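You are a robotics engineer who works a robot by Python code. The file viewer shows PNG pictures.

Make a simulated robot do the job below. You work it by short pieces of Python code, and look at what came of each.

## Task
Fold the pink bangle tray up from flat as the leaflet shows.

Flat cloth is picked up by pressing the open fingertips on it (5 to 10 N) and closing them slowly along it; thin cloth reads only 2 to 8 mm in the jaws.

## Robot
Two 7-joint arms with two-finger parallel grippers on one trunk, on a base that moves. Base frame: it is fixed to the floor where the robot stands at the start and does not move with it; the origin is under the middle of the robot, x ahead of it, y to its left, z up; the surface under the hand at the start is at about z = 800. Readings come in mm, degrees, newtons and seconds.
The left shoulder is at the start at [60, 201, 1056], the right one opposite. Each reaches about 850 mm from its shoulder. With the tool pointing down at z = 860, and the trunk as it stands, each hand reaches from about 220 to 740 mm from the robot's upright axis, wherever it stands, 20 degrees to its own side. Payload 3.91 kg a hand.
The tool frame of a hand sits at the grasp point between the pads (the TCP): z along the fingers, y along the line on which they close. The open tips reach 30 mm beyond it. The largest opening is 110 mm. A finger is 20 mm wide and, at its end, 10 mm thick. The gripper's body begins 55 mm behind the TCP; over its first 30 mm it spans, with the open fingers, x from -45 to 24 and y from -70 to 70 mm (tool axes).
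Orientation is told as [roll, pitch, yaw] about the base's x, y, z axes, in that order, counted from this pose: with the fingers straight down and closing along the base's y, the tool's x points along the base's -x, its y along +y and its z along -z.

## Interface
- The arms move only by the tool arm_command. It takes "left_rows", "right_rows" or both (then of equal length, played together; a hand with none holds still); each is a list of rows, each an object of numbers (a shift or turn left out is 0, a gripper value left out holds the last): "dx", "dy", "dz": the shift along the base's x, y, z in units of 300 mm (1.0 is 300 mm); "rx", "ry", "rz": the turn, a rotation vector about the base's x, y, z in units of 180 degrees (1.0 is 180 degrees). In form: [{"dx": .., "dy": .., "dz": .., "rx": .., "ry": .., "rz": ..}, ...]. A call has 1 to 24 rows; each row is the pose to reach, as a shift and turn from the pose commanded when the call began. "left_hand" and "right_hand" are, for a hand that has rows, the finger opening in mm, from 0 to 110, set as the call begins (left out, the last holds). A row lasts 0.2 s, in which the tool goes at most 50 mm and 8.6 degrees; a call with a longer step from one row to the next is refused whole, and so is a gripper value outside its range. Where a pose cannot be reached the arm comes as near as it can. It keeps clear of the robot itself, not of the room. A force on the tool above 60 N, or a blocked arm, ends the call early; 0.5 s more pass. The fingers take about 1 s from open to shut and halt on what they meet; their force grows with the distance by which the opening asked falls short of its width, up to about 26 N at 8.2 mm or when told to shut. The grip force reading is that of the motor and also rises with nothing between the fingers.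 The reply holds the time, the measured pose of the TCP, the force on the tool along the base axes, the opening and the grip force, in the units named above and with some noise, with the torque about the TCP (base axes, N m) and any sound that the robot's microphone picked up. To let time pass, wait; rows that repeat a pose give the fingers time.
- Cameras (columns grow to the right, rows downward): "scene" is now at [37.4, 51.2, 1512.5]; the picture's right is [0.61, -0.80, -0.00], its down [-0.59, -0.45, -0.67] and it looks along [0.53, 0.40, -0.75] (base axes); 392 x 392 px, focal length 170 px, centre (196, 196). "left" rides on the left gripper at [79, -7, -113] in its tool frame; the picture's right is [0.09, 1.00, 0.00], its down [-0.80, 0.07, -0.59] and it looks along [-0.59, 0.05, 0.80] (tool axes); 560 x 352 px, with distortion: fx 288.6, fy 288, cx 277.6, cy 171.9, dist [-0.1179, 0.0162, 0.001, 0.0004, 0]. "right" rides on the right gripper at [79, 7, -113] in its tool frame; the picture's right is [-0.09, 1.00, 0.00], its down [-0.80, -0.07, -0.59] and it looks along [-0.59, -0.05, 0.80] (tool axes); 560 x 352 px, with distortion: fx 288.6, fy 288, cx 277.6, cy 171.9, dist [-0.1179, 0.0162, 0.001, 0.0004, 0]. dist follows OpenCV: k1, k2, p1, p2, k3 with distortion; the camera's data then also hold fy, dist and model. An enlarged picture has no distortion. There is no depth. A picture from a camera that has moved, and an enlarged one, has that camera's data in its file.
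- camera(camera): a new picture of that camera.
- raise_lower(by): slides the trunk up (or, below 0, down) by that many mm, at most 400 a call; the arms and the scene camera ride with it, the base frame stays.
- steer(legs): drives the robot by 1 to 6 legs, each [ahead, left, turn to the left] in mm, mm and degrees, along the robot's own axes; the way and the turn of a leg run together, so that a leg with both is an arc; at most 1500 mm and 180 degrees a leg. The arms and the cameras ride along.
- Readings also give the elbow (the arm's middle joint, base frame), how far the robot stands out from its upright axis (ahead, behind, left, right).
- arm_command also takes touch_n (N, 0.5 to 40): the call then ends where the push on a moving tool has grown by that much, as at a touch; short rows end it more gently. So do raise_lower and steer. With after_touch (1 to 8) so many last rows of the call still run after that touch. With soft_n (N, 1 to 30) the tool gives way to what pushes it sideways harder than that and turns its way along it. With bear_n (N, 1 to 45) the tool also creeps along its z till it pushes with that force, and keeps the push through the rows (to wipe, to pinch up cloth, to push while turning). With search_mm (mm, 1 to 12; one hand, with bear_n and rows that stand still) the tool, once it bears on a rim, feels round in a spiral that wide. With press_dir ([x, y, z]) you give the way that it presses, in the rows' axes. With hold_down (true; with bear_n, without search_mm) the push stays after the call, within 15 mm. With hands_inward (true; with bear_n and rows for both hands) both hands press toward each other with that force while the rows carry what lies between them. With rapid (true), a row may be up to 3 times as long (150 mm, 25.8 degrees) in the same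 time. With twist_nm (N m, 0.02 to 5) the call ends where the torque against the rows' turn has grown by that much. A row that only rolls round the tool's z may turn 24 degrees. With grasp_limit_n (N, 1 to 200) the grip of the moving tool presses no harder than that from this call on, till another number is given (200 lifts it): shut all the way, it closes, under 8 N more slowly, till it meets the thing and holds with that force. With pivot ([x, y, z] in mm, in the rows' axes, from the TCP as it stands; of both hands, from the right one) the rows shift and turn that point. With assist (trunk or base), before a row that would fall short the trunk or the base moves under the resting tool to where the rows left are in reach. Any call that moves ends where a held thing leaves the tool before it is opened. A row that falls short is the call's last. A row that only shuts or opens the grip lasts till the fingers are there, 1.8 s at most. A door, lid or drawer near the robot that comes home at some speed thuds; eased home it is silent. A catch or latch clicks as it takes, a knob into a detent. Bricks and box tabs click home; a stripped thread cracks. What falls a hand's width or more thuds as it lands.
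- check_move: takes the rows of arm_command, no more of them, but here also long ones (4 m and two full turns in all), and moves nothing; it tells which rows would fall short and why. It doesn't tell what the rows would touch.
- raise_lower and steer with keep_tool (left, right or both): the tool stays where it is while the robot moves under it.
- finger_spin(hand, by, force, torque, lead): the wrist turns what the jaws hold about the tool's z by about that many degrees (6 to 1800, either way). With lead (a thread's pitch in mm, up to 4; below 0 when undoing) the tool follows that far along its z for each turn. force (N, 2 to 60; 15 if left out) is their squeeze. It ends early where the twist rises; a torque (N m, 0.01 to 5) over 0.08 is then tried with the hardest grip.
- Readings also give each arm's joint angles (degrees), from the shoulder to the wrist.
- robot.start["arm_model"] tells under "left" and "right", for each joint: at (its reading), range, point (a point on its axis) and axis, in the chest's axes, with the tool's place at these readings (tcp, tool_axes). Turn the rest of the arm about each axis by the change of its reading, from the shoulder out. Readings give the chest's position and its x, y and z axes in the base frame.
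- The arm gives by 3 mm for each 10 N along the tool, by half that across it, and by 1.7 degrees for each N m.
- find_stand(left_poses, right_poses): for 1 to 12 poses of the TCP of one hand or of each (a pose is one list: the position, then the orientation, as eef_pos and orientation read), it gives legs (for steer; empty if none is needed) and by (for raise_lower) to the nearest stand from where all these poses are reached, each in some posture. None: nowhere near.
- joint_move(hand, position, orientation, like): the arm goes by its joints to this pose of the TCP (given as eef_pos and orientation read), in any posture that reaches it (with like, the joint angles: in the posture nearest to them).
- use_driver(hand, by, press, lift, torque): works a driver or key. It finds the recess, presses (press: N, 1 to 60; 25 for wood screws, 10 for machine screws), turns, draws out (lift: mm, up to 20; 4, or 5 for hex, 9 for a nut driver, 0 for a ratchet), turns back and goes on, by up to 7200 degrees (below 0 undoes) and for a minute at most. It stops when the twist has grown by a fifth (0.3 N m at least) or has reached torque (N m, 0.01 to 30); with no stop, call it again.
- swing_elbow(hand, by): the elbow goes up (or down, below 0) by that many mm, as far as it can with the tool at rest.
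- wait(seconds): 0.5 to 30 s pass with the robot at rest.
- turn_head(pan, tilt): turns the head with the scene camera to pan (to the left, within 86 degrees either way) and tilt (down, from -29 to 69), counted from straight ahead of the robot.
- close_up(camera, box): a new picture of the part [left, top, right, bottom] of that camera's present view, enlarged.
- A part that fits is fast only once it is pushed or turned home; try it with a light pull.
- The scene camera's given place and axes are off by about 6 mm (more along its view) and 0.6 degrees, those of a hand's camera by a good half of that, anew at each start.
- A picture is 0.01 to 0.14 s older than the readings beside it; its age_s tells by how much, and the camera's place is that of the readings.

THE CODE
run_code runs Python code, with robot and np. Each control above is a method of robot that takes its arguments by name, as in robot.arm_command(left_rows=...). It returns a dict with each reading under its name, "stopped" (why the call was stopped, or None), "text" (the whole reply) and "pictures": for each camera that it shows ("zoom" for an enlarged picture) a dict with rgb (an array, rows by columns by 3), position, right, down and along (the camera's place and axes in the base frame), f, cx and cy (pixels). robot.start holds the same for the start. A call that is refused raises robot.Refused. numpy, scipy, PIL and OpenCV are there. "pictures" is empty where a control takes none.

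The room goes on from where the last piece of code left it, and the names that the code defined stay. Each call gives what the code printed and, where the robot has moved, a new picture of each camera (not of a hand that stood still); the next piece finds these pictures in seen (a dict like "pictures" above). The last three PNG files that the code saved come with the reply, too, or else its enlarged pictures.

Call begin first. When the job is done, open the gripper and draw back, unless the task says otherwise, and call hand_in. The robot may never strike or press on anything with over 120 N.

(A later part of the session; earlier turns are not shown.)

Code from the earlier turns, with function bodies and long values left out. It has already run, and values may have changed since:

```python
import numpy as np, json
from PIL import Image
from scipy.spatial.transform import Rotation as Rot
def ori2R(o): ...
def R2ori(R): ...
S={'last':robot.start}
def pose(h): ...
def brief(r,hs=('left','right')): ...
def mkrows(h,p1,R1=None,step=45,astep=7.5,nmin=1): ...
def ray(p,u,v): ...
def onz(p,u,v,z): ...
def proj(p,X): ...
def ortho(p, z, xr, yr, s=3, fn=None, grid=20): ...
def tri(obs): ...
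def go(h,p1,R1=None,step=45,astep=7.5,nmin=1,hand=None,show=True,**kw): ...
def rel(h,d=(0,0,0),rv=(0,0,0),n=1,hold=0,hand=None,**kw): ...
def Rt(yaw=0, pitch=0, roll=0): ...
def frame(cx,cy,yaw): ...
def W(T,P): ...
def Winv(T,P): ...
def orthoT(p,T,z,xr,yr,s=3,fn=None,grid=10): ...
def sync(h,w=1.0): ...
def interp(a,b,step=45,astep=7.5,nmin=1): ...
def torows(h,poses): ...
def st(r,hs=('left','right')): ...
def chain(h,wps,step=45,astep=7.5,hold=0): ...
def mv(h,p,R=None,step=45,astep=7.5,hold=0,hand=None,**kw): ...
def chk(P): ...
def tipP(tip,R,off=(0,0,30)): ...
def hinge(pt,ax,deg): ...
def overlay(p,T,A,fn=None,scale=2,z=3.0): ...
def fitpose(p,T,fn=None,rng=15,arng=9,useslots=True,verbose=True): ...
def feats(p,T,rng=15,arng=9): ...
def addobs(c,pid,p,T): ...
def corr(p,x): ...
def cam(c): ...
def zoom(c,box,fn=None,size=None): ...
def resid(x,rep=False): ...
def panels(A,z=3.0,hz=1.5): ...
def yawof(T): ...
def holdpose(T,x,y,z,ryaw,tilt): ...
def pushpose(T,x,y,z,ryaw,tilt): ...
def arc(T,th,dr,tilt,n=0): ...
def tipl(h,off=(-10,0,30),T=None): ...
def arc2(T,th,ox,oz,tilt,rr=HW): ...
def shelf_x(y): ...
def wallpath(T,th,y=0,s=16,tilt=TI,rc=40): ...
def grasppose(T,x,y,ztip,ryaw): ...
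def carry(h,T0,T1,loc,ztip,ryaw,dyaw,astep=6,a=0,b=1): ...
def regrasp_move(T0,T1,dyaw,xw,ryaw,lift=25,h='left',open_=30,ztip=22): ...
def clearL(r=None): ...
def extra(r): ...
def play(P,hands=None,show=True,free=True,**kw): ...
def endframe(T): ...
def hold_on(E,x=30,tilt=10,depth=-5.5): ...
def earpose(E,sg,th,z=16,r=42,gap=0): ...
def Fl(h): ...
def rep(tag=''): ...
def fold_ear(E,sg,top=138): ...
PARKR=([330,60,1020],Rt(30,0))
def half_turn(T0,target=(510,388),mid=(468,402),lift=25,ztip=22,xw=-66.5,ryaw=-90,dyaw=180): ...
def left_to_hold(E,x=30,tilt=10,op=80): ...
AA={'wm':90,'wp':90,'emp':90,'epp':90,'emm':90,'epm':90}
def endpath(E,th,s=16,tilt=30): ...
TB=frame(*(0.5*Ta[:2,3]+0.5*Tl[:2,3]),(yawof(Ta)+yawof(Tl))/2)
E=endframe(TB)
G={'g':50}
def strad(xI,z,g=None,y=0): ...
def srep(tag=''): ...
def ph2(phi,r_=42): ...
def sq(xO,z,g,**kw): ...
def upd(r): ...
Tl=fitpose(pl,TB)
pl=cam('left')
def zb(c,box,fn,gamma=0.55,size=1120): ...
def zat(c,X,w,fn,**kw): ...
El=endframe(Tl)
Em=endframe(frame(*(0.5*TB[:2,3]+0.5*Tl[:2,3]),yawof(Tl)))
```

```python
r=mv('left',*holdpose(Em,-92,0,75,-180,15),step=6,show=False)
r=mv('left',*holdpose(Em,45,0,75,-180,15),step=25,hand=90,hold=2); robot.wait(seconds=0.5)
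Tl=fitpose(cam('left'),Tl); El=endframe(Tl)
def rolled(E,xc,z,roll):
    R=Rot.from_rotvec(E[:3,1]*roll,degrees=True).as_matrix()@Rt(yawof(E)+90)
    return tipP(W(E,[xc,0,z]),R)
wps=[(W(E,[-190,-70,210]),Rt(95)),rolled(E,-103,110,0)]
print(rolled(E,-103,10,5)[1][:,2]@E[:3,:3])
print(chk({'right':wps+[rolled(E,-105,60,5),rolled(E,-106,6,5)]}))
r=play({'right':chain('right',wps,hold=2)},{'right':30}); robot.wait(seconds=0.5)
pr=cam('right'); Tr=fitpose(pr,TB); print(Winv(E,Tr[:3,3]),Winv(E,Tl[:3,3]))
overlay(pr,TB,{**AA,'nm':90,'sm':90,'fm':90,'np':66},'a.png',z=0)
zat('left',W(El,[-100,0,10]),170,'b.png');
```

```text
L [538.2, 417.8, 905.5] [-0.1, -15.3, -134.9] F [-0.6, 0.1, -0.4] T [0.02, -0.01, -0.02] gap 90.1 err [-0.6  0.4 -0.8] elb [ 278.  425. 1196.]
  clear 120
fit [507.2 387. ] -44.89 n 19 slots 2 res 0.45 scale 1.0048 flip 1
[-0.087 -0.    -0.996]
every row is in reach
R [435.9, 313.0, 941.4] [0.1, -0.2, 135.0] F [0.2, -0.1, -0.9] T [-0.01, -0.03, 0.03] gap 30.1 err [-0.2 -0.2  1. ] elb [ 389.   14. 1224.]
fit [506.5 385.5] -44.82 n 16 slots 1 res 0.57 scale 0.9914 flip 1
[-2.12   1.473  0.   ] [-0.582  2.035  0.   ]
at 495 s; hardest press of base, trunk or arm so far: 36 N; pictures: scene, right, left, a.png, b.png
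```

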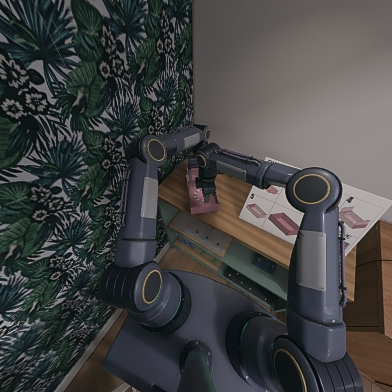

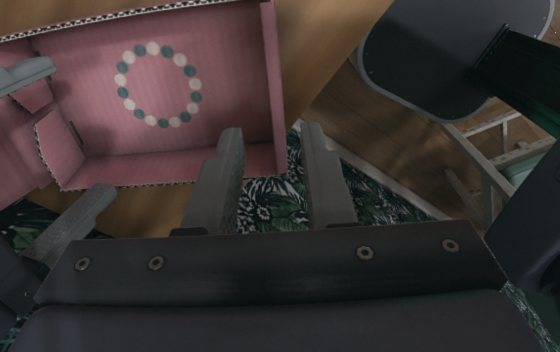

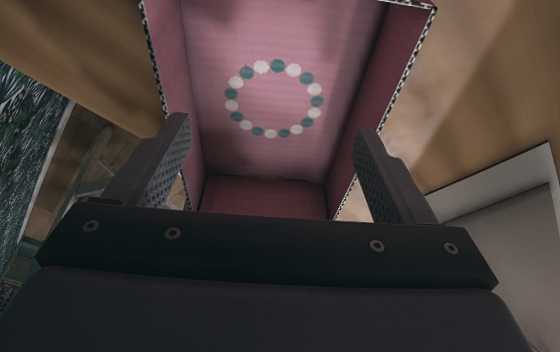

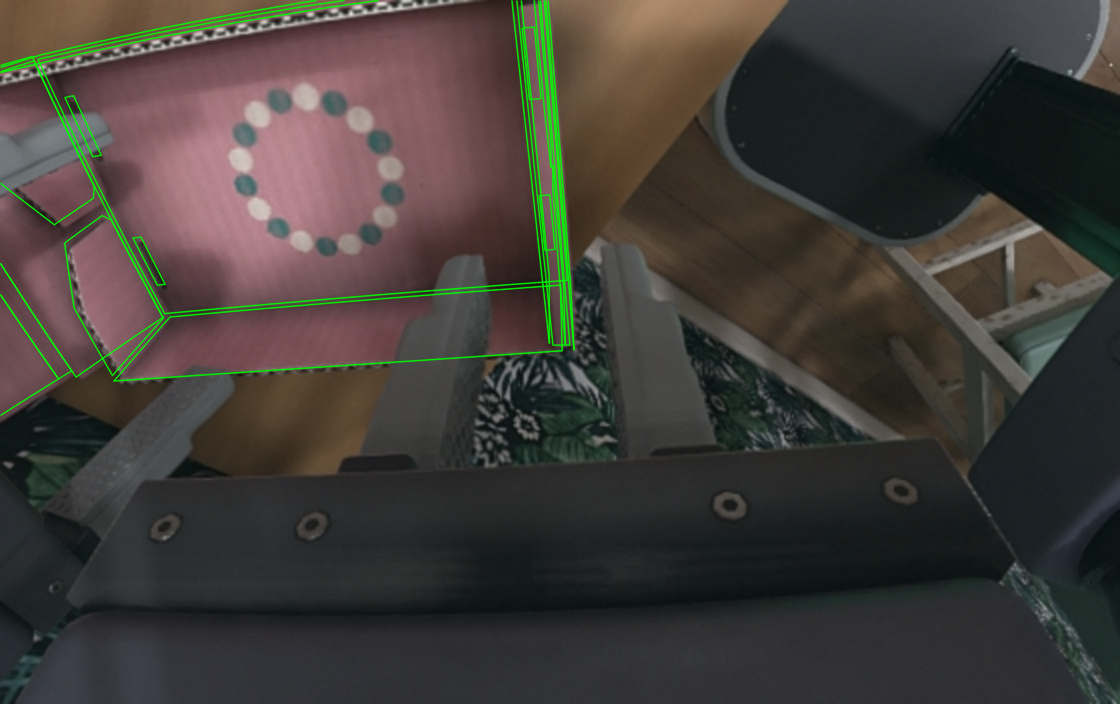

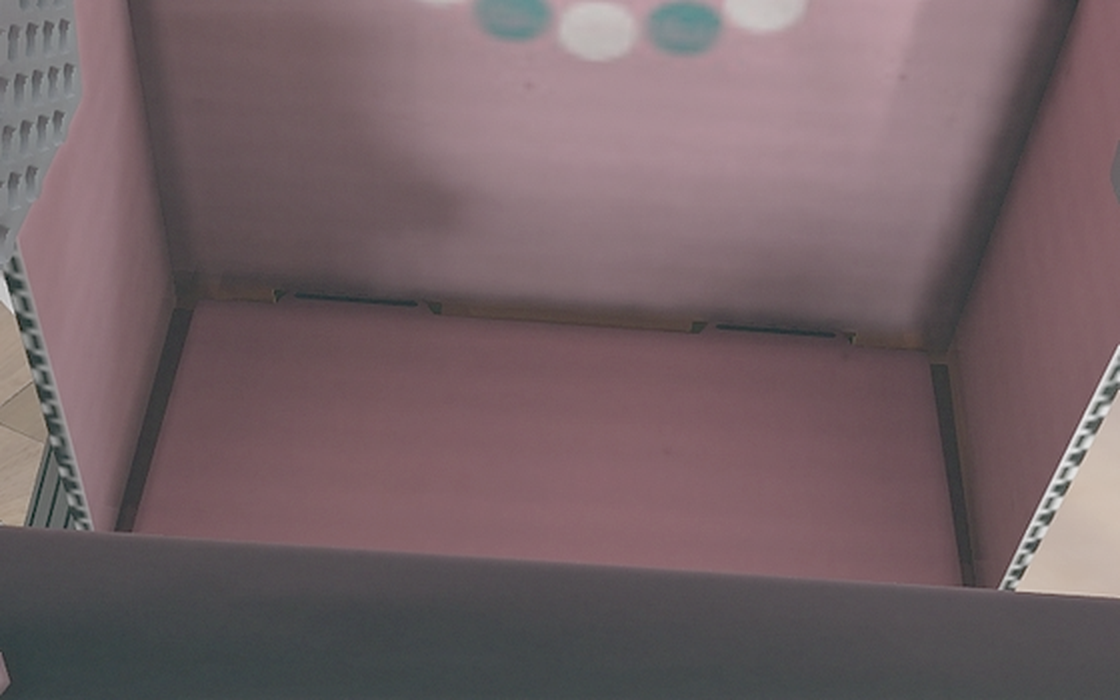

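```python
E=endframe(frame(*W(E,[-1.2,1.2,0])[:2],yawof(Tl)))
r=play({'right':chain('right',[rolled(E,-102,65,5),rolled(E,-106.5,13,5)],step=12,hold=2)},show=False); srep()
for g,z_ in ((18,13),(14,12),(10.5,11),(7,9)):
    r=mv('right',*rolled(E,-106.5,z_,5),step=2,hold=4,hand=g,free=False,show=False); srep((g,z_))
zat('left',W(El,[-100,0,10]),140,'b.png');
```

```text
xI -91.3 xO -121.4 y -0.6 z 13.7 gap 30.1 gf 0.1 FR [ 0.1  0.6 -0.9] FL [ 0.7 -1.3 -0.5]
(18, 13) xI -97.1 xO -115.0 y -0.4 z 13.2 gap 17.9 gf 0.1 FR [-0.2 -0.5  0.3] FL [ 0.7  0.1 -0.1]
(14, 12) xI -98.9 xO -113.1 y 0.2 z 13.4 gap 14.2 gf 0.6 FR [ 0.7 -1.   0.6] FL [-1.1  0.4 -0.6]
>> ['heard: click, click']
(10.5, 11) xI -100.1 xO -111.9 y 1.8 z 12.8 gap 11.8 gf 5.9 FR [-1.1  0.4  1.1] FL [-0.6 -0.5 -1. ]
(7, 9) xI -100.3 xO -111.3 y 1.6 z 12.7 gap 11.0 gf 14.2 FR [-2.4  1.6  5.7] FL [-0.4  0.4 -0.8]
at 504 s; hardest press of base, trunk or arm so far: 36 N; pictures: scene, right, b.png
```

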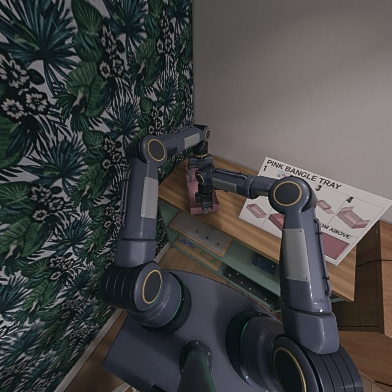

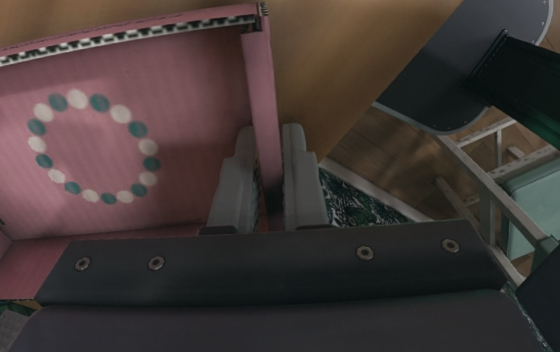

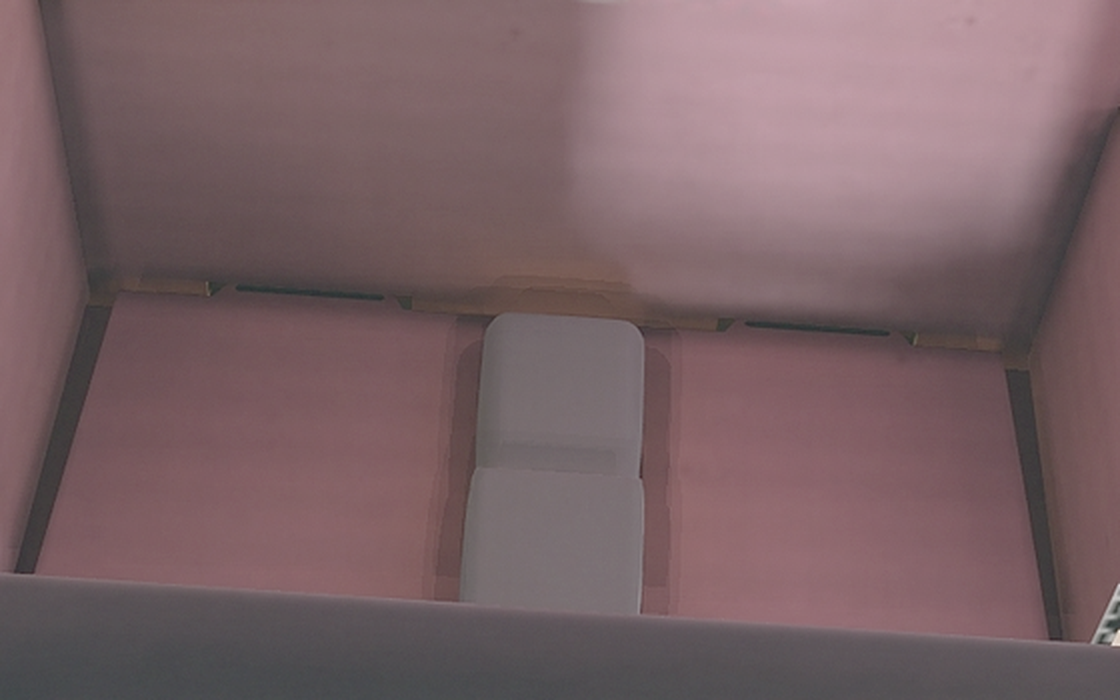

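```python
r=mv('right',*rolled(E,-106,12,5),step=2,hold=2,free=False,show=False); srep()
for g in (14,26):
    r=mv('right',*rolled(E,-106,12,5),step=2,hold=4,hand=g,free=False,show=False); srep(g)
r=play({'right':chain('right',[rolled(E,-101.5,65,5),rolled(E,-103,110,0)],step=15)},show=False)
r=play({'right':chain('right',[(W(E,[-190,-70,210]),Rt(95)),PARKR])},{'right':0})
zat('left',W(El,[-100,0,10]),140,'c.png')
r=mv('left',*holdpose(Em,-92,0,70,-180,15),step=25,hand=80,hold=3); robot.wait(seconds=0.5)
zat('left',W(E,[-100,35,4]),70,'a.png'); zat('left',W(E,[-100,-35,4]),70,'b.png');
```

```text
xI -99.3 xO -110.3 y 0.4 z 12.7 gap 11.0 gf 13.5 FR [1.  1.  1.9] FL [ 1.1 -0.2 -1.3]
14 xI -98.6 xO -112.4 y 0.4 z 12.2 gap 13.8 gf 0.2 FR [ 0.1  0.1 -0.7] FL [ 0.3 -0.4  0.3]
26 xI -93.1 xO -118.8 y 0.8 z 12.4 gap 25.7 gf 0.1 FR [ 0.2  0.2 -0.7] FL [-0.3  0.   0. ]
R [329.8, 59.3, 1020.4] [0.3, -0.1, 30.1] F [0.3, 0.0, 0.3] T [-0.03, 0.01, 0.0] gap 0.0 err [-0.1 -0.5  0.3] elb [ 235. -202. 1374.]
L [443.9, 321.3, 900.5] [-0.1, -15.1, -134.8] F [-0.4, -0.5, -0.2] T [-0.04, 0.0, -0.01] gap 80.0 err [ 1.2  0.9 -0.8] elb [ 224.  419. 1266.]
  clear 120
at 516 s; hardest press of base, trunk or arm so far: 36 N; pictures: scene, right, left, c.png, a.png, b.png
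```

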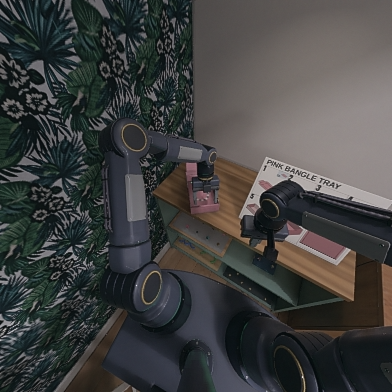

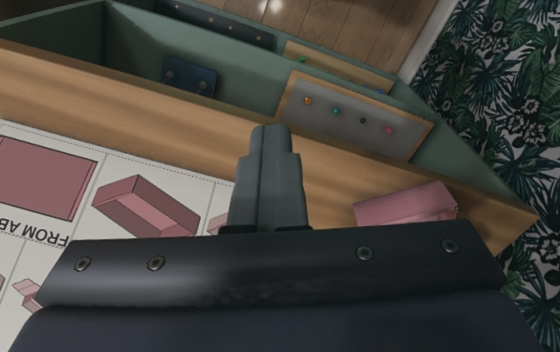

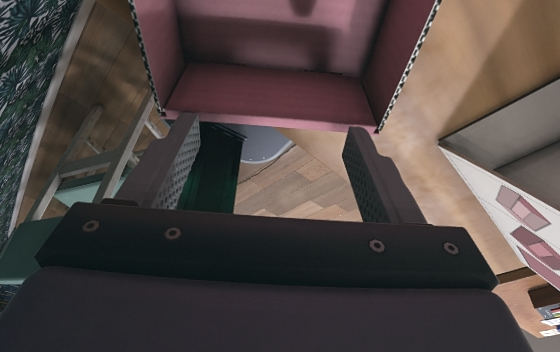

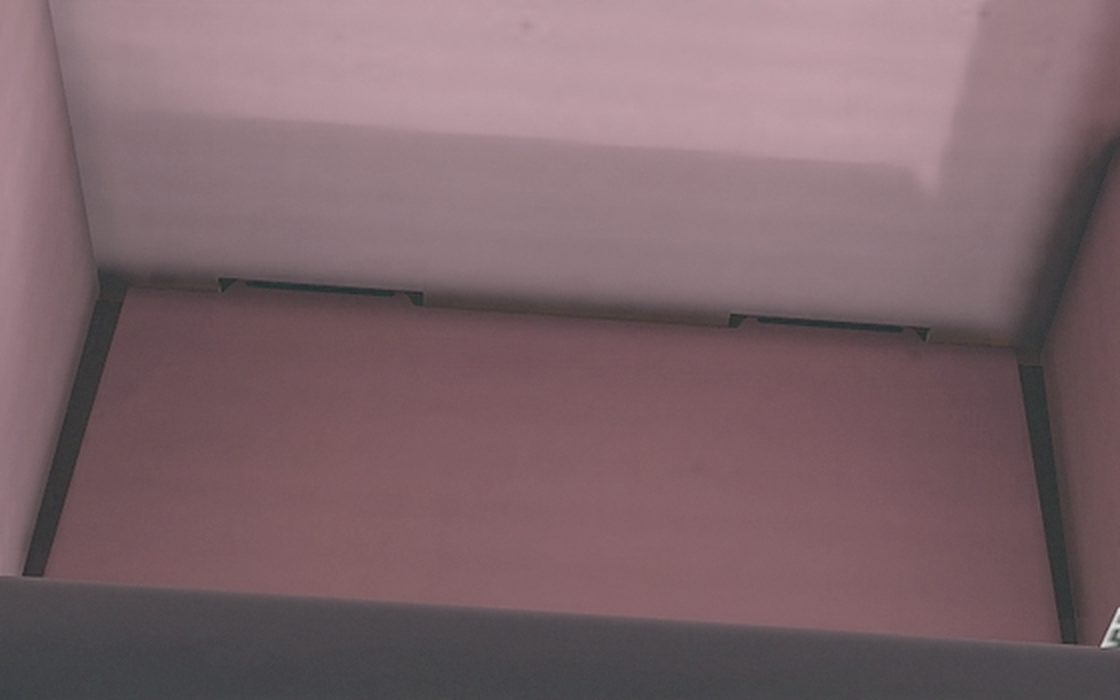

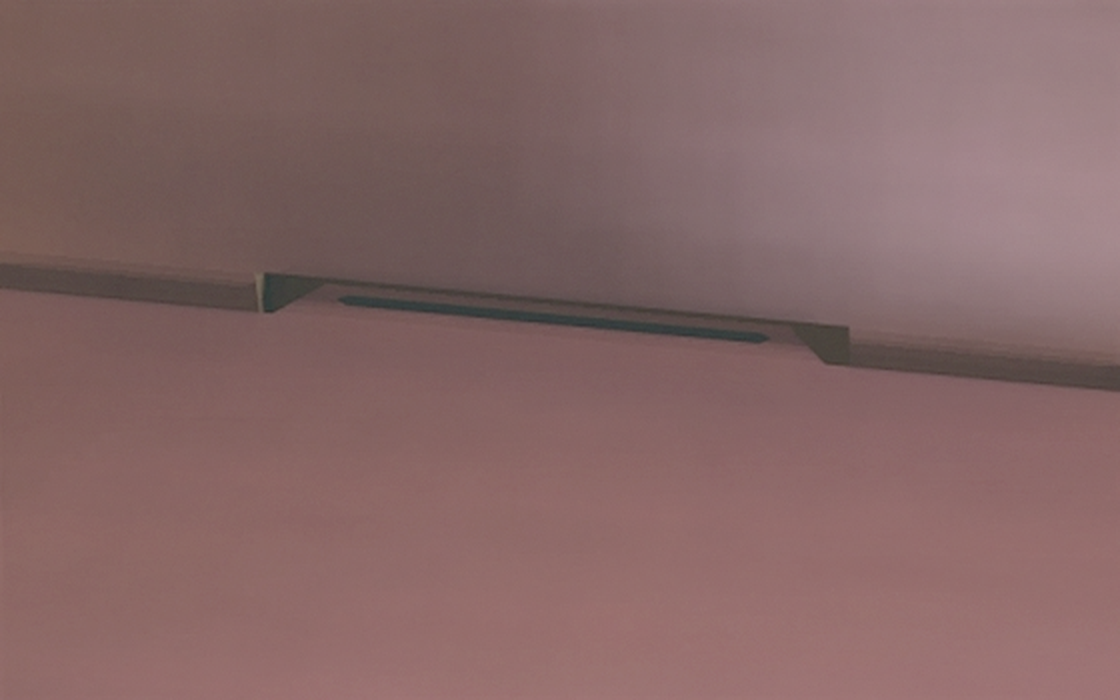

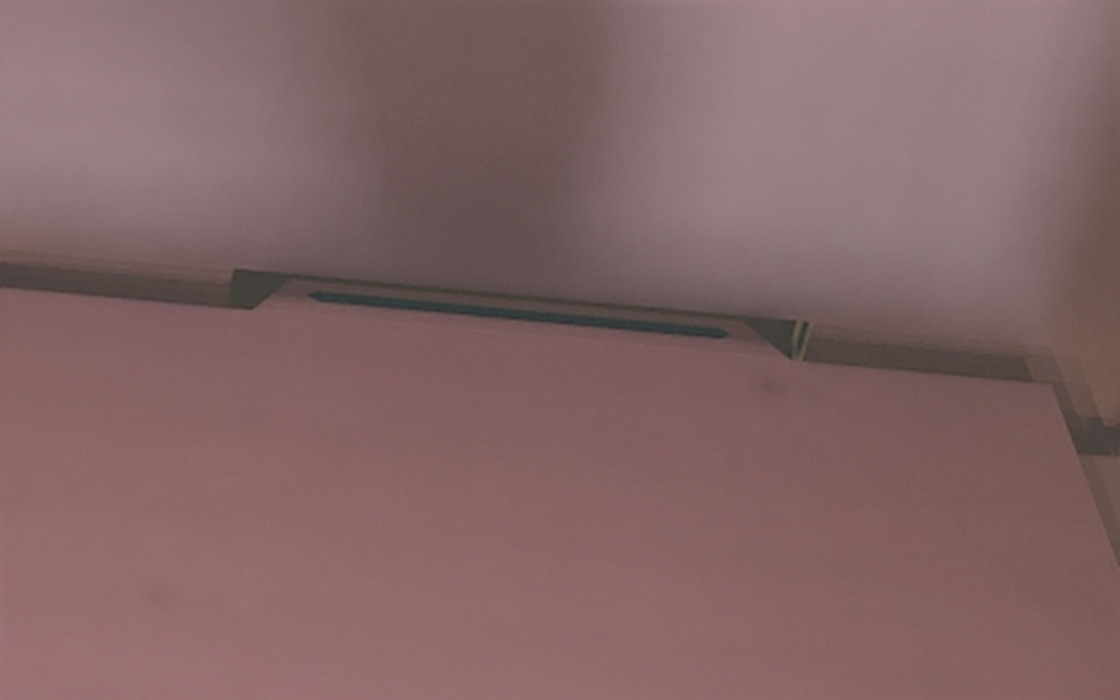

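```python
def seat(Em):
    for z_ in (58,55,53.5,52,50.5,49,47.5):
        r=mv('left',*holdpose(Em,-92,0,z_,-180,15),step=3,hold=3,free=False,show=False); print(z_,tipl('left',(10,0,30),T=Em).round(1),Fl('left').round(1))
        if Fl('left')[2]>9: break
    zat('left',W(Em,[-100,35,4]),70,'a.png')
    r=mv('left',*holdpose(Em,-92,0,70,-180,15),step=5,hold=3); robot.wait(seconds=0.5)
    zat('left',W(Em,[-100,35,4]),70,'b.png'); zat('left',W(Em,[-100,-35,4]),70,'c.png')
r=mv('left',*holdpose(E,-92,0,68,-180,15),hand=60,hold=3,show=False)
seat(E)
```

```text
58 [-92.2   1.1  58.8] [-0.5 -0.1  0.9]
55 [-92.5   1.9  55.1] [-0.4 -0.4 -0.6]
53.5 [-92.7   1.7  54.6] [0.  1.1 1.9]
52 [-90.9  -0.8  54.2] [0.4 1.  4.9]
50.5 [-90.5  -0.8  54. ] [-0.6 -0.5  9.3]
L [439.7, 319.8, 902.3] [0.0, -15.1, -134.8] F [-0.4, -0.4, -0.2] T [0.03, 0.01, 0.02] gap 59.9 err [-1.1  0.3  0.6] elb [ 219.  417. 1272.]
  clear 122
at 525 s; hardest press of base, trunk or arm so far: 36 N; pictures: scene, left, a.png, b.png, c.png
```

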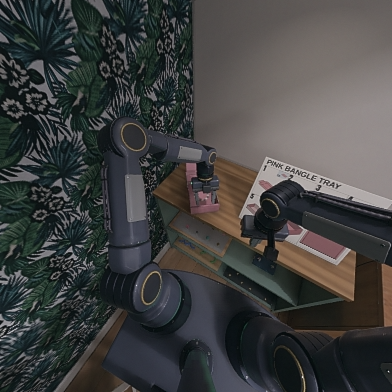

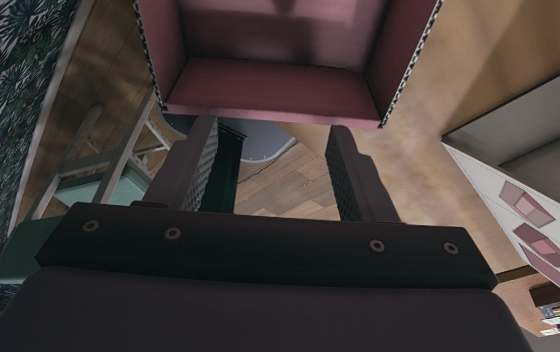

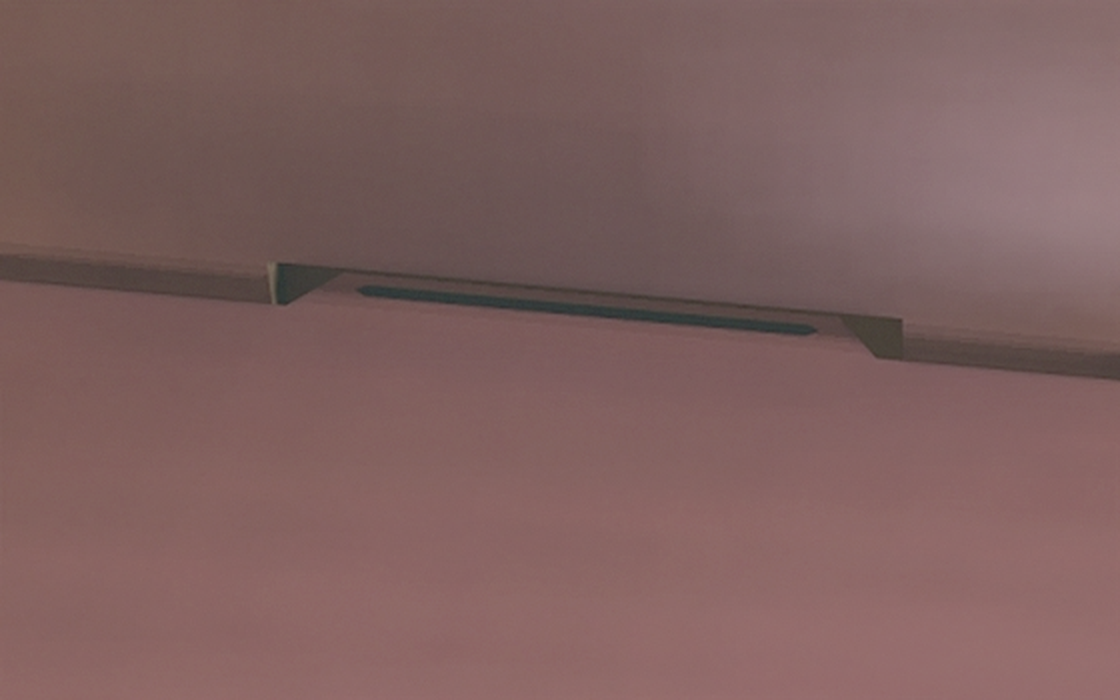

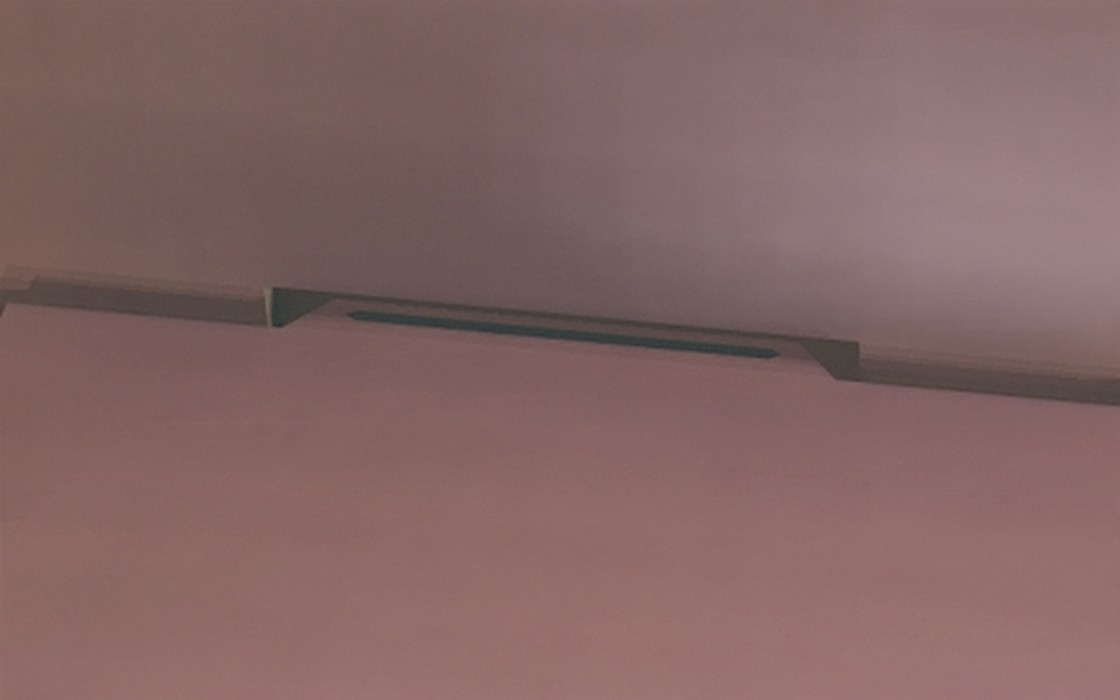

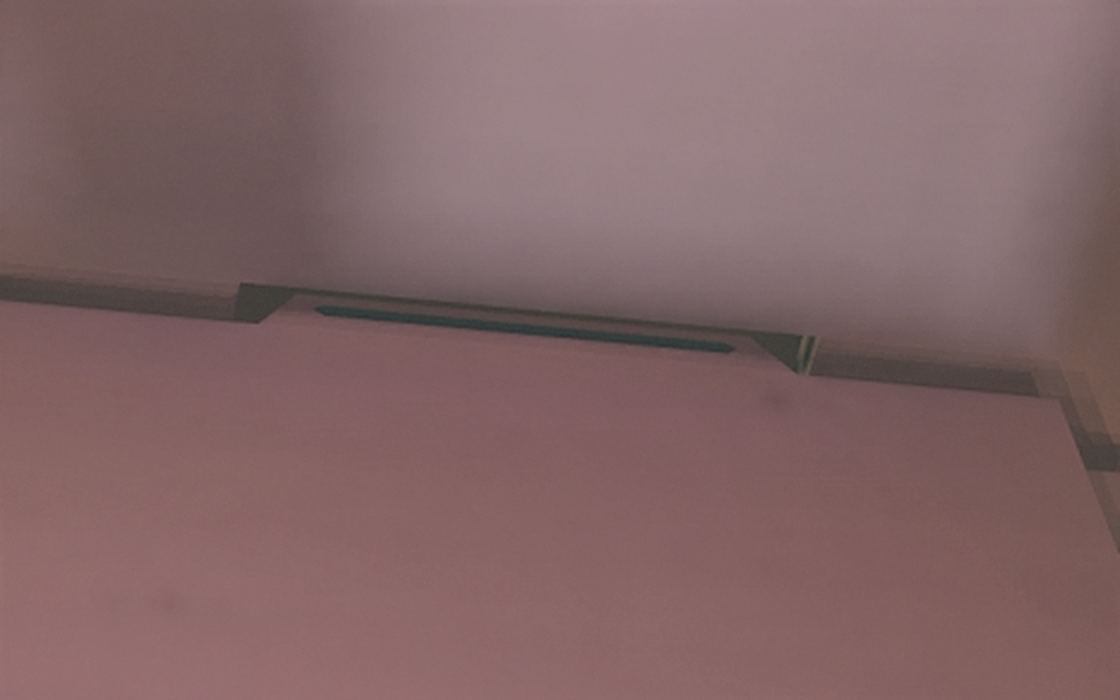

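```python
r=mv('left',*holdpose(E,30,0,90,-180,10),step=25,hand=80,hold=2); robot.wait(seconds=0.5)
TB=fitpose(cam('left'),frame(*E[:2,3],yawof(E)-90))
TB=half_turn(TB,mid=(480,395),target=(514,388))
robot.wait(seconds=0.5)
Ta=fitpose(cam('left'),TB); E=endframe(Ta)
r=left_to_hold(E,x=48,tilt=5); robot.wait(seconds=0.5)
Tl=fitpose(cam('left'),Ta)
TB=frame(*(0.5*Ta[:2,3]+0.5*Tl[:2,3]),(yawof(Ta)+yawof(Tl))/2); E=endframe(TB)
AB={**AA,'np':90,'sp':90,'fp':90}
overlay(cam('left'),Tl,{**AB,'nm':66},'a.png',z=1.5);
```

```text
L [526.1, 404.7, 922.9] [0.1, -10.0, -134.9] F [-0.3, 0.1, -0.9] T [0.0, 0.01, -0.02] gap 80.0 err [0.6 0.6 1.2] elb [ 254.  418. 1230.]
  clear 125
fit [507.6 387.7] -44.67 n 17 slots 0 res 0.33 scale 1.0008 flip 1
L [459.0, 433.1, 909.5] [0.1, -0.1, -134.8] F [0.0, -1.0, -0.6] T [-0.02, -0.01, 0.01] gap 49.7 err [-1.  -1.  -0.4] elb [ 193.  429. 1283.]
  clear 107
gap 2.3 15.9
L [430.6, 441.3, 878.5] [0.0, -0.1, -134.6] F [0.5, -0.2, -0.4] T [0.02, 0.04, 0.01] gap 2.6 err [-1.6 -0.3  1.1] elb [ 185.  443. 1279.]
  clear 92
L [526.1, 346.4, 876.4] [0.1, 0.2, 45.3] F [-0.1, 0.0, -0.1] T [-0.02, -0.05, 0.0] gap 2.6 err [-0.9 -1.4 -0.5] elb [ 288.  286. 1272.]
  clear 260
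L [562.9, 341.1, 852.8] [0.0, -0.1, 45.2] F [0.4, -0.2, 1.8] T [-0.02, 0.0, -0.04] gap 2.6 err [ 1.2 -0.1  0.6] elb [ 312.  281. 1239.]
  clear 268
L [563.2, 340.7, 939.4] [0.1, 0.0, 45.4] F [0.0, -0.5, -0.4] T [-0.02, 0.02, 0.0] gap 30.5 err [ 1.4 -0.4 -0.5] elb [ 285.  279. 1274.]
  clear 267
fit [516.9 387.4] -44.47 n 16 slots 0 res 0.41 scale 1.0019 flip 0
L [545.4, 415.3, 940.2] [-0.1, -5.0, -134.6] F [-0.1, 0.1, -0.5] T [0.03, 0.01, 0.01] gap 79.5 err [ 0.  -0.8 -0.4] elb [ 261.  403. 1243.]
  clear 140
fit [512.5 386.9] -44.36 n 18 slots 1 res 0.53 scale 1.0074 flip 0
at 555 s; hardest press of base, trunk or arm so far: 36 N; pictures: scene, left, a.png
```

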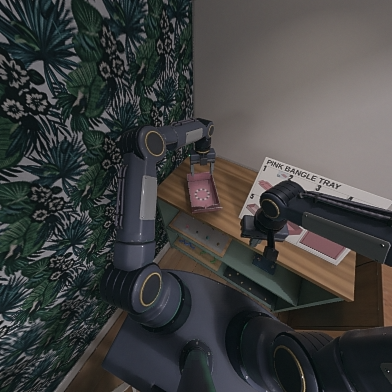

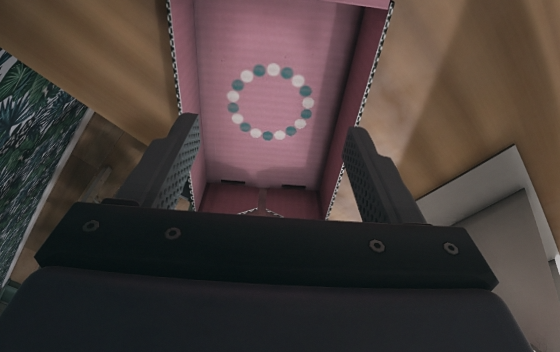

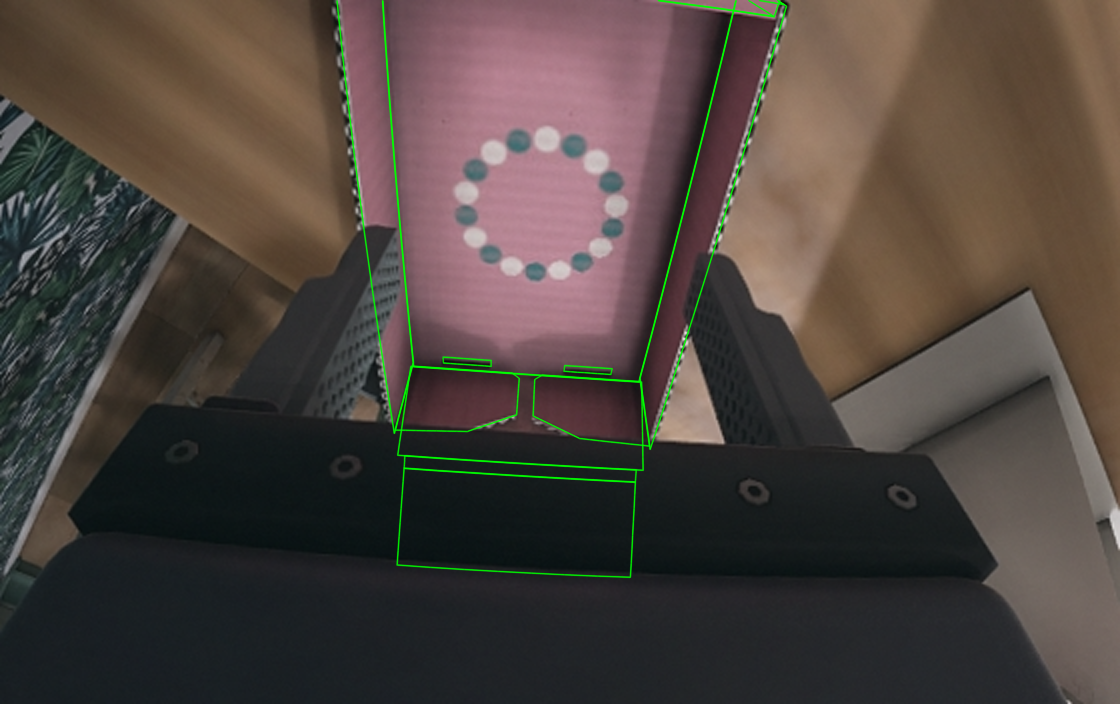

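```python
hold_on(E,48,5,-6)
RS=Rt(yawof(E)+90)
P=chain('right',[(W(E,[-200,-60,220]),Rt(yawof(E)+45,0)),(W(E,[-150,-40,175]),RS)],hold=2)
G['g']=50
r=play({'right':P},{'right':50}); robot.wait(seconds=0.5)
pr=cam('right'); Tr=fitpose(pr,TB); print(Winv(E,Tr[:3,3]))
overlay(pr,TB,{**AB,'nm':66},'b.png',z=1.5);
```

```text
L [542.6, 417.5, 833.4] [0.0, -4.8, -134.4] F [-4.5, -1.1, 17.7] T [-0.01, -0.01, -0.03] gap 79.5 err [-0.6  1.3  8.6] elb [ 286.  410. 1194.]
  clear 136
R [440.1, 252.3, 975.0] [0.1, 0.0, 135.7] F [0.6, -0.3, -0.9] T [0.01, -0.04, 0.03] gap 49.6 err [1.4 0.2 0. ] elb [ 393.  -48. 1257.]
fit [512.4 385.8] -44.4 n 7 slots 0 res 0.45 scale 0.994 flip 0
[-2.593  0.727  0.   ]
at 562 s; hardest press of base, trunk or arm so far: 36 N; pictures: scene, right, left, b.png
```

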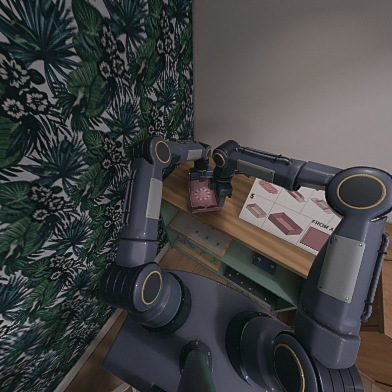

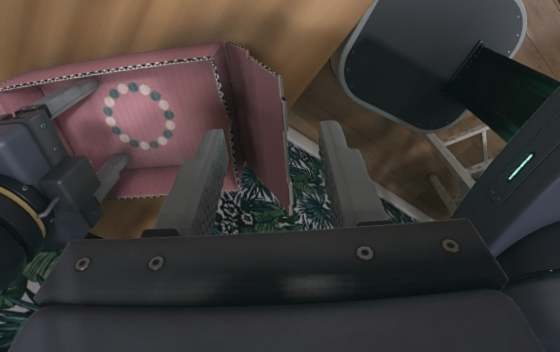

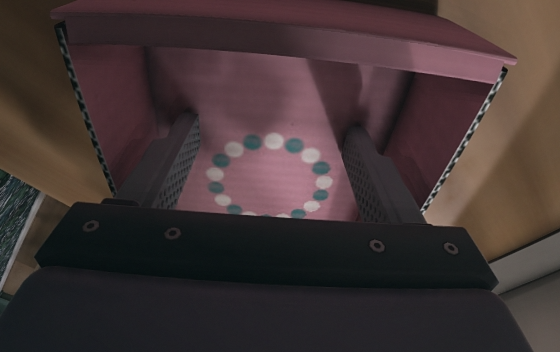

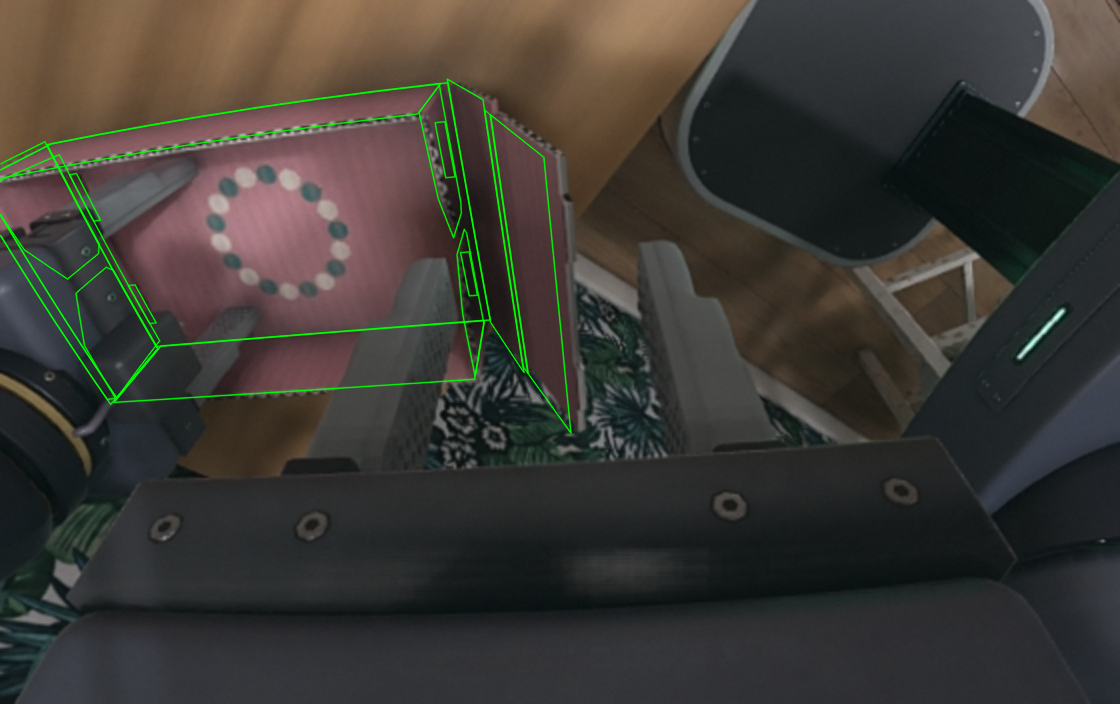

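```python
TB=frame(*W(E,[-1.3,0.3,0])[:2],yawof(TB)); E=endframe(TB)
full=[strad(-192,125),strad(-192,82),strad(-150,90),strad(-120,98)]+[ph2(p) for p in range(0,91,15)]+[strad(-70,40),strad(-70,22),strad(-99,10,10)]
print(chk({'right':full}))
r=play({'right':chain('right',full[:2],step=25,hold=1)},show=False); srep()
r=play({'right':chain('right',full[2:4]+[ph2(0)],step=10,hold=2)},free=False,show=False); srep()
for a,b in((0,20),(20,40),(40,60),(60,75),(75,90)):
    r=play({'right':[ph2(t) for t in np.linspace(a,b,5)[1:]]+[ph2(b)]*2},free=False,show=False); srep(b)
    assert np.linalg.norm(Fl('right'))<10
for z_ in (53,47,41):
    r=mv('right',*strad(-69,z_),step=3,hold=2,free=False,show=False); srep(z_)
    if np.linalg.norm(Fl('right'))>8: break
overlay(cam('right'),TB,{**AB,'nm':91,'sm':90,'fm':25},'a.png',z=1.5)
zoom('scene',[175,170,235,230],'c.png',900);
```

```text
every row is in reach
 xI -193.1 xO -242.7 y 0.6 z 80.7 gap 49.6 gf 0.1 FR [-0.4 -0.1 -0.4] FL [-3.5  2.9 16.9]
 xI -115.6 xO -165.0 y 0.1 z 99.2 gap 49.4 gf 0.1 FR [-1.1 -0.1 -0.6] FL [-4.   2.5 16.8]
20 xI -102.2 xO -151.3 y -0.6 z 96.3 gap 49.1 gf 0.0 FR [-2.3  0.2  1. ] FL [-1.7  1.9 17.1]
40 xI -88.0 xO -137.0 y -1.8 z 89.4 gap 49.0 gf 0.0 FR [-2.5  0.9  1.4] FL [-2.7  1.5 16.7]
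60 xI -78.2 xO -127.2 y 0.3 z 79.8 gap 49.0 gf 0.2 FR [-2.2  0.2  0.8] FL [-2.7  1.4 16.9]
75 xI -72.0 xO -121.3 y 0.7 z 69.9 gap 49.3 gf 0.1 FR [-1.4 -0.9  1.1] FL [-3.5  2.  17. ]
90 xI -69.4 xO -118.8 y 0.9 z 60.4 gap 49.4 gf 0.1 FR [-0.7 -1.7  2.3] FL [-2.4  2.7 16.8]
53 xI -69.4 xO -118.8 y 1.7 z 53.8 gap 49.4 gf 0.1 FR [-0.9 -0.3  2.5] FL [-2.5  2.4 17.6]
47 xI -67.7 xO -117.1 y 0.9 z 47.8 gap 49.4 gf 0.2 FR [0.4 1.9 1.5] FL [-3.   1.4 16.4]
41 xI -69.0 xO -118.4 y 0.4 z 40.8 gap 49.4 gf 0.0 FR [ 0.3 -0.1  2. ] FL [-2.4  2.4 15.7]
at 576 s; hardest press of base, trunk or arm so far: 36 N; pictures: scene, right, a.png, c.png
```

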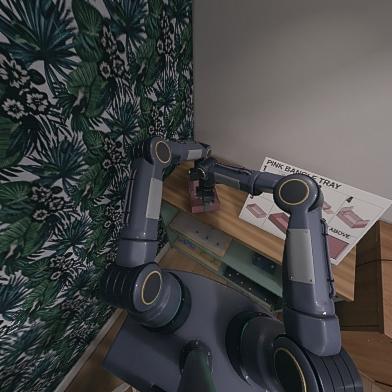

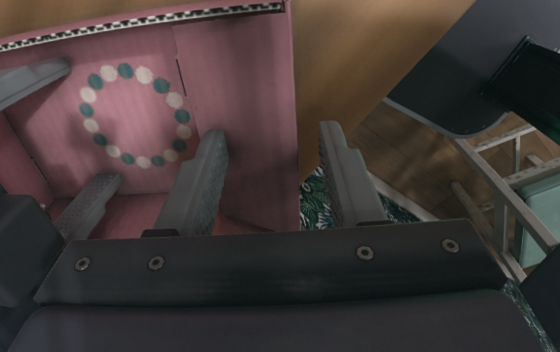

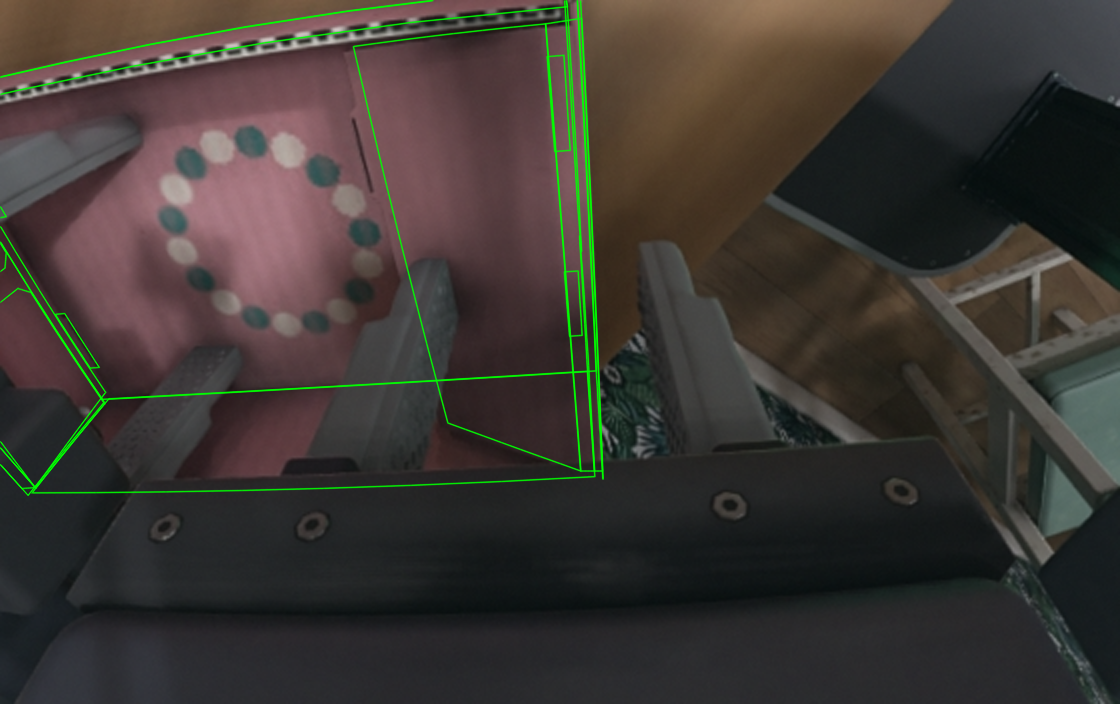

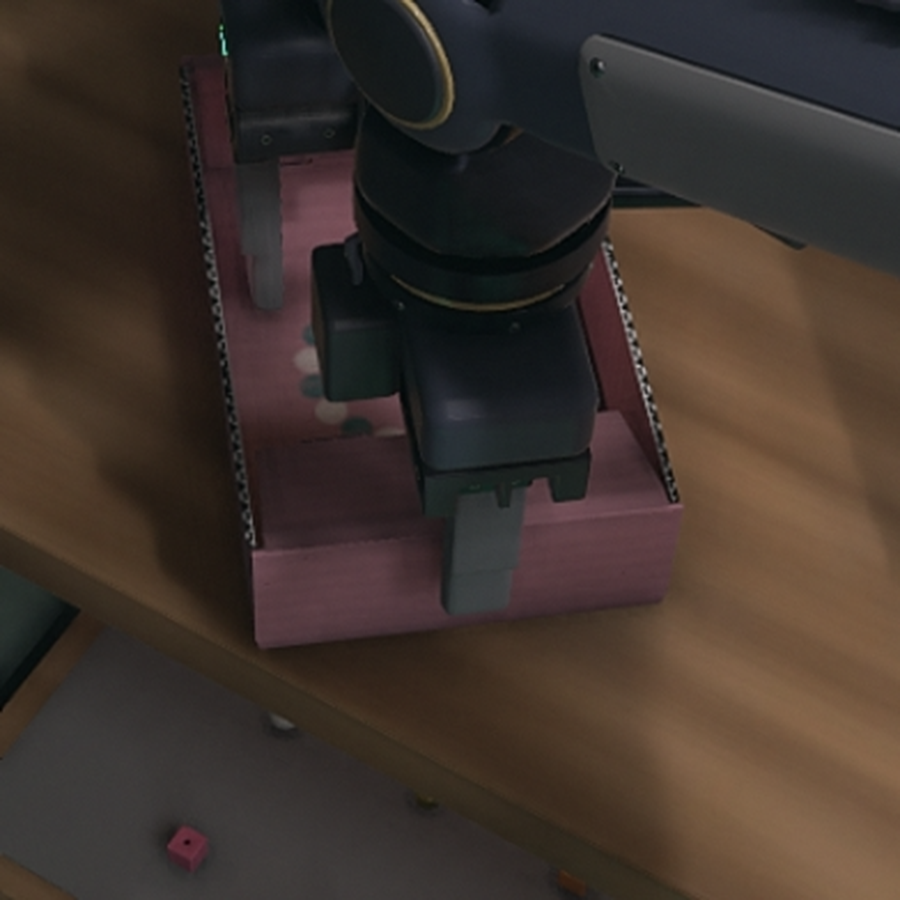

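```python
for xO,z_,g in((-112,41,42),(-111,30,42),(-110,26,36),(-109.5,21,30),(-109.5,19,24)):
    r=sq(xO,z_,g)
    assert np.linalg.norm(Fl('right'))<10
z_=19
for i in range(9):
    g=S['last']['right_finger_gap']; gc=max(7,g-5.5) if i else 18
    if Fl('right')[2]>-3.5: z_+=1.5
    r=mv('right',W(E,[-109.5+max(g-2,9.5)/2-0.5,0,z_+30]),Rt(yawof(E)+90),step=2,hold=4,hand=float(gc) if (i==0 or abs(gc-G['g'])>=3) else None,free=False,show=False)
    if i==0 or abs(gc-G['g'])>=3: G['g']=gc
    srep((z_,G['g']))
    if r['right_finger_gap']<10.8 or np.linalg.norm(Fl('right'))>10: break
zoom('right',[200,0,400,125],'a.png',1120);
```

```text
(-112, 41, 42) xI -69.9 xO -111.7 y 0.6 z 41.8 gap 41.8 gf 0.5 FR [ 1.1 -0.8  1.7] FL [-3.3  2.8 16.6]
(-111, 30, 42) xI -69.1 xO -110.9 y -0.1 z 30.6 gap 41.8 gf 0.1 FR [0.4 0.5 3.5] FL [-3.6  2.1 17.1]
(-110, 26, 36) xI -73.2 xO -109.2 y -1.3 z 26.7 gap 36.0 gf 1.3 FR [ 2.  -0.6  2.4] FL [-2.7  2.4 16.6]
(-109.5, 21, 30) xI -77.7 xO -108.0 y -0.9 z 21.9 gap 30.3 gf 0.7 FR [ 1.4 -0.9  3.1] FL [-3.4  2.2 17.4]
(-109.5, 19, 24) xI -84.5 xO -109.3 y 0.0 z 20.1 gap 24.8 gf 1.1 FR [ 1.3 -0.6  2.5] FL [-3.   1.9 17.6]
(20.5, 18) xI -85.2 xO -106.9 y 0.7 z 20.9 gap 21.7 gf 10.7 FR [ 0.3 -1.8  0.6] FL [-2.6  1.9 16.9]
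(22.0, 18) xI -85.4 xO -107.0 y 0.7 z 21.0 gap 21.6 gf 10.0 FR [ 5.9 -1.  -3.2] FL [-3.1  1.6 17.2]
(23.5, 18) xI -87.5 xO -108.7 y -0.9 z 21.4 gap 21.2 gf 9.2 FR [ 8.2 -0.2 -4.3] FL [-4.6  1.  18.4]
(23.5, 18) xI -87.8 xO -109.0 y -0.9 z 21.4 gap 21.2 gf 9.2 FR [ 8.4 -0.9 -4.2] FL [-4.9  3.6 18.7]
(23.5, 18) xI -87.9 xO -109.2 y -0.9 z 21.4 gap 21.3 gf 8.0 FR [ 8.1 -0.4 -4.3] FL [-5.8  1.3 19.2]
(23.5, 18) xI -88.1 xO -109.2 y -1.0 z 21.5 gap 21.1 gf 7.8 FR [ 7.2 -0.4 -4.1] FL [-5.9  2.3 17.4]
(23.5, 18) xI -88.2 xO -109.2 y -1.0 z 21.5 gap 21.0 gf 7.2 FR [ 6.3 -1.3 -3.2] FL [-5.3  2.5 17.9]
(25.0, 18) xI -89.1 xO -109.6 y 0.9 z 22.9 gap 20.5 gf 6.8 FR [ 7.1 -0.9 -4.2] FL [-5.1  2.5 19.3]
(25.0, 15.0) xI -88.7 xO -107.7 y -0.5 z 24.4 gap 19.0 gf 11.3 FR [ 5.2  0.3 -4.8] FL [-5.9  0.8 17.6]
at 593 s; hardest press of base, trunk or arm so far: 36 N; pictures: scene, right, a.png
```

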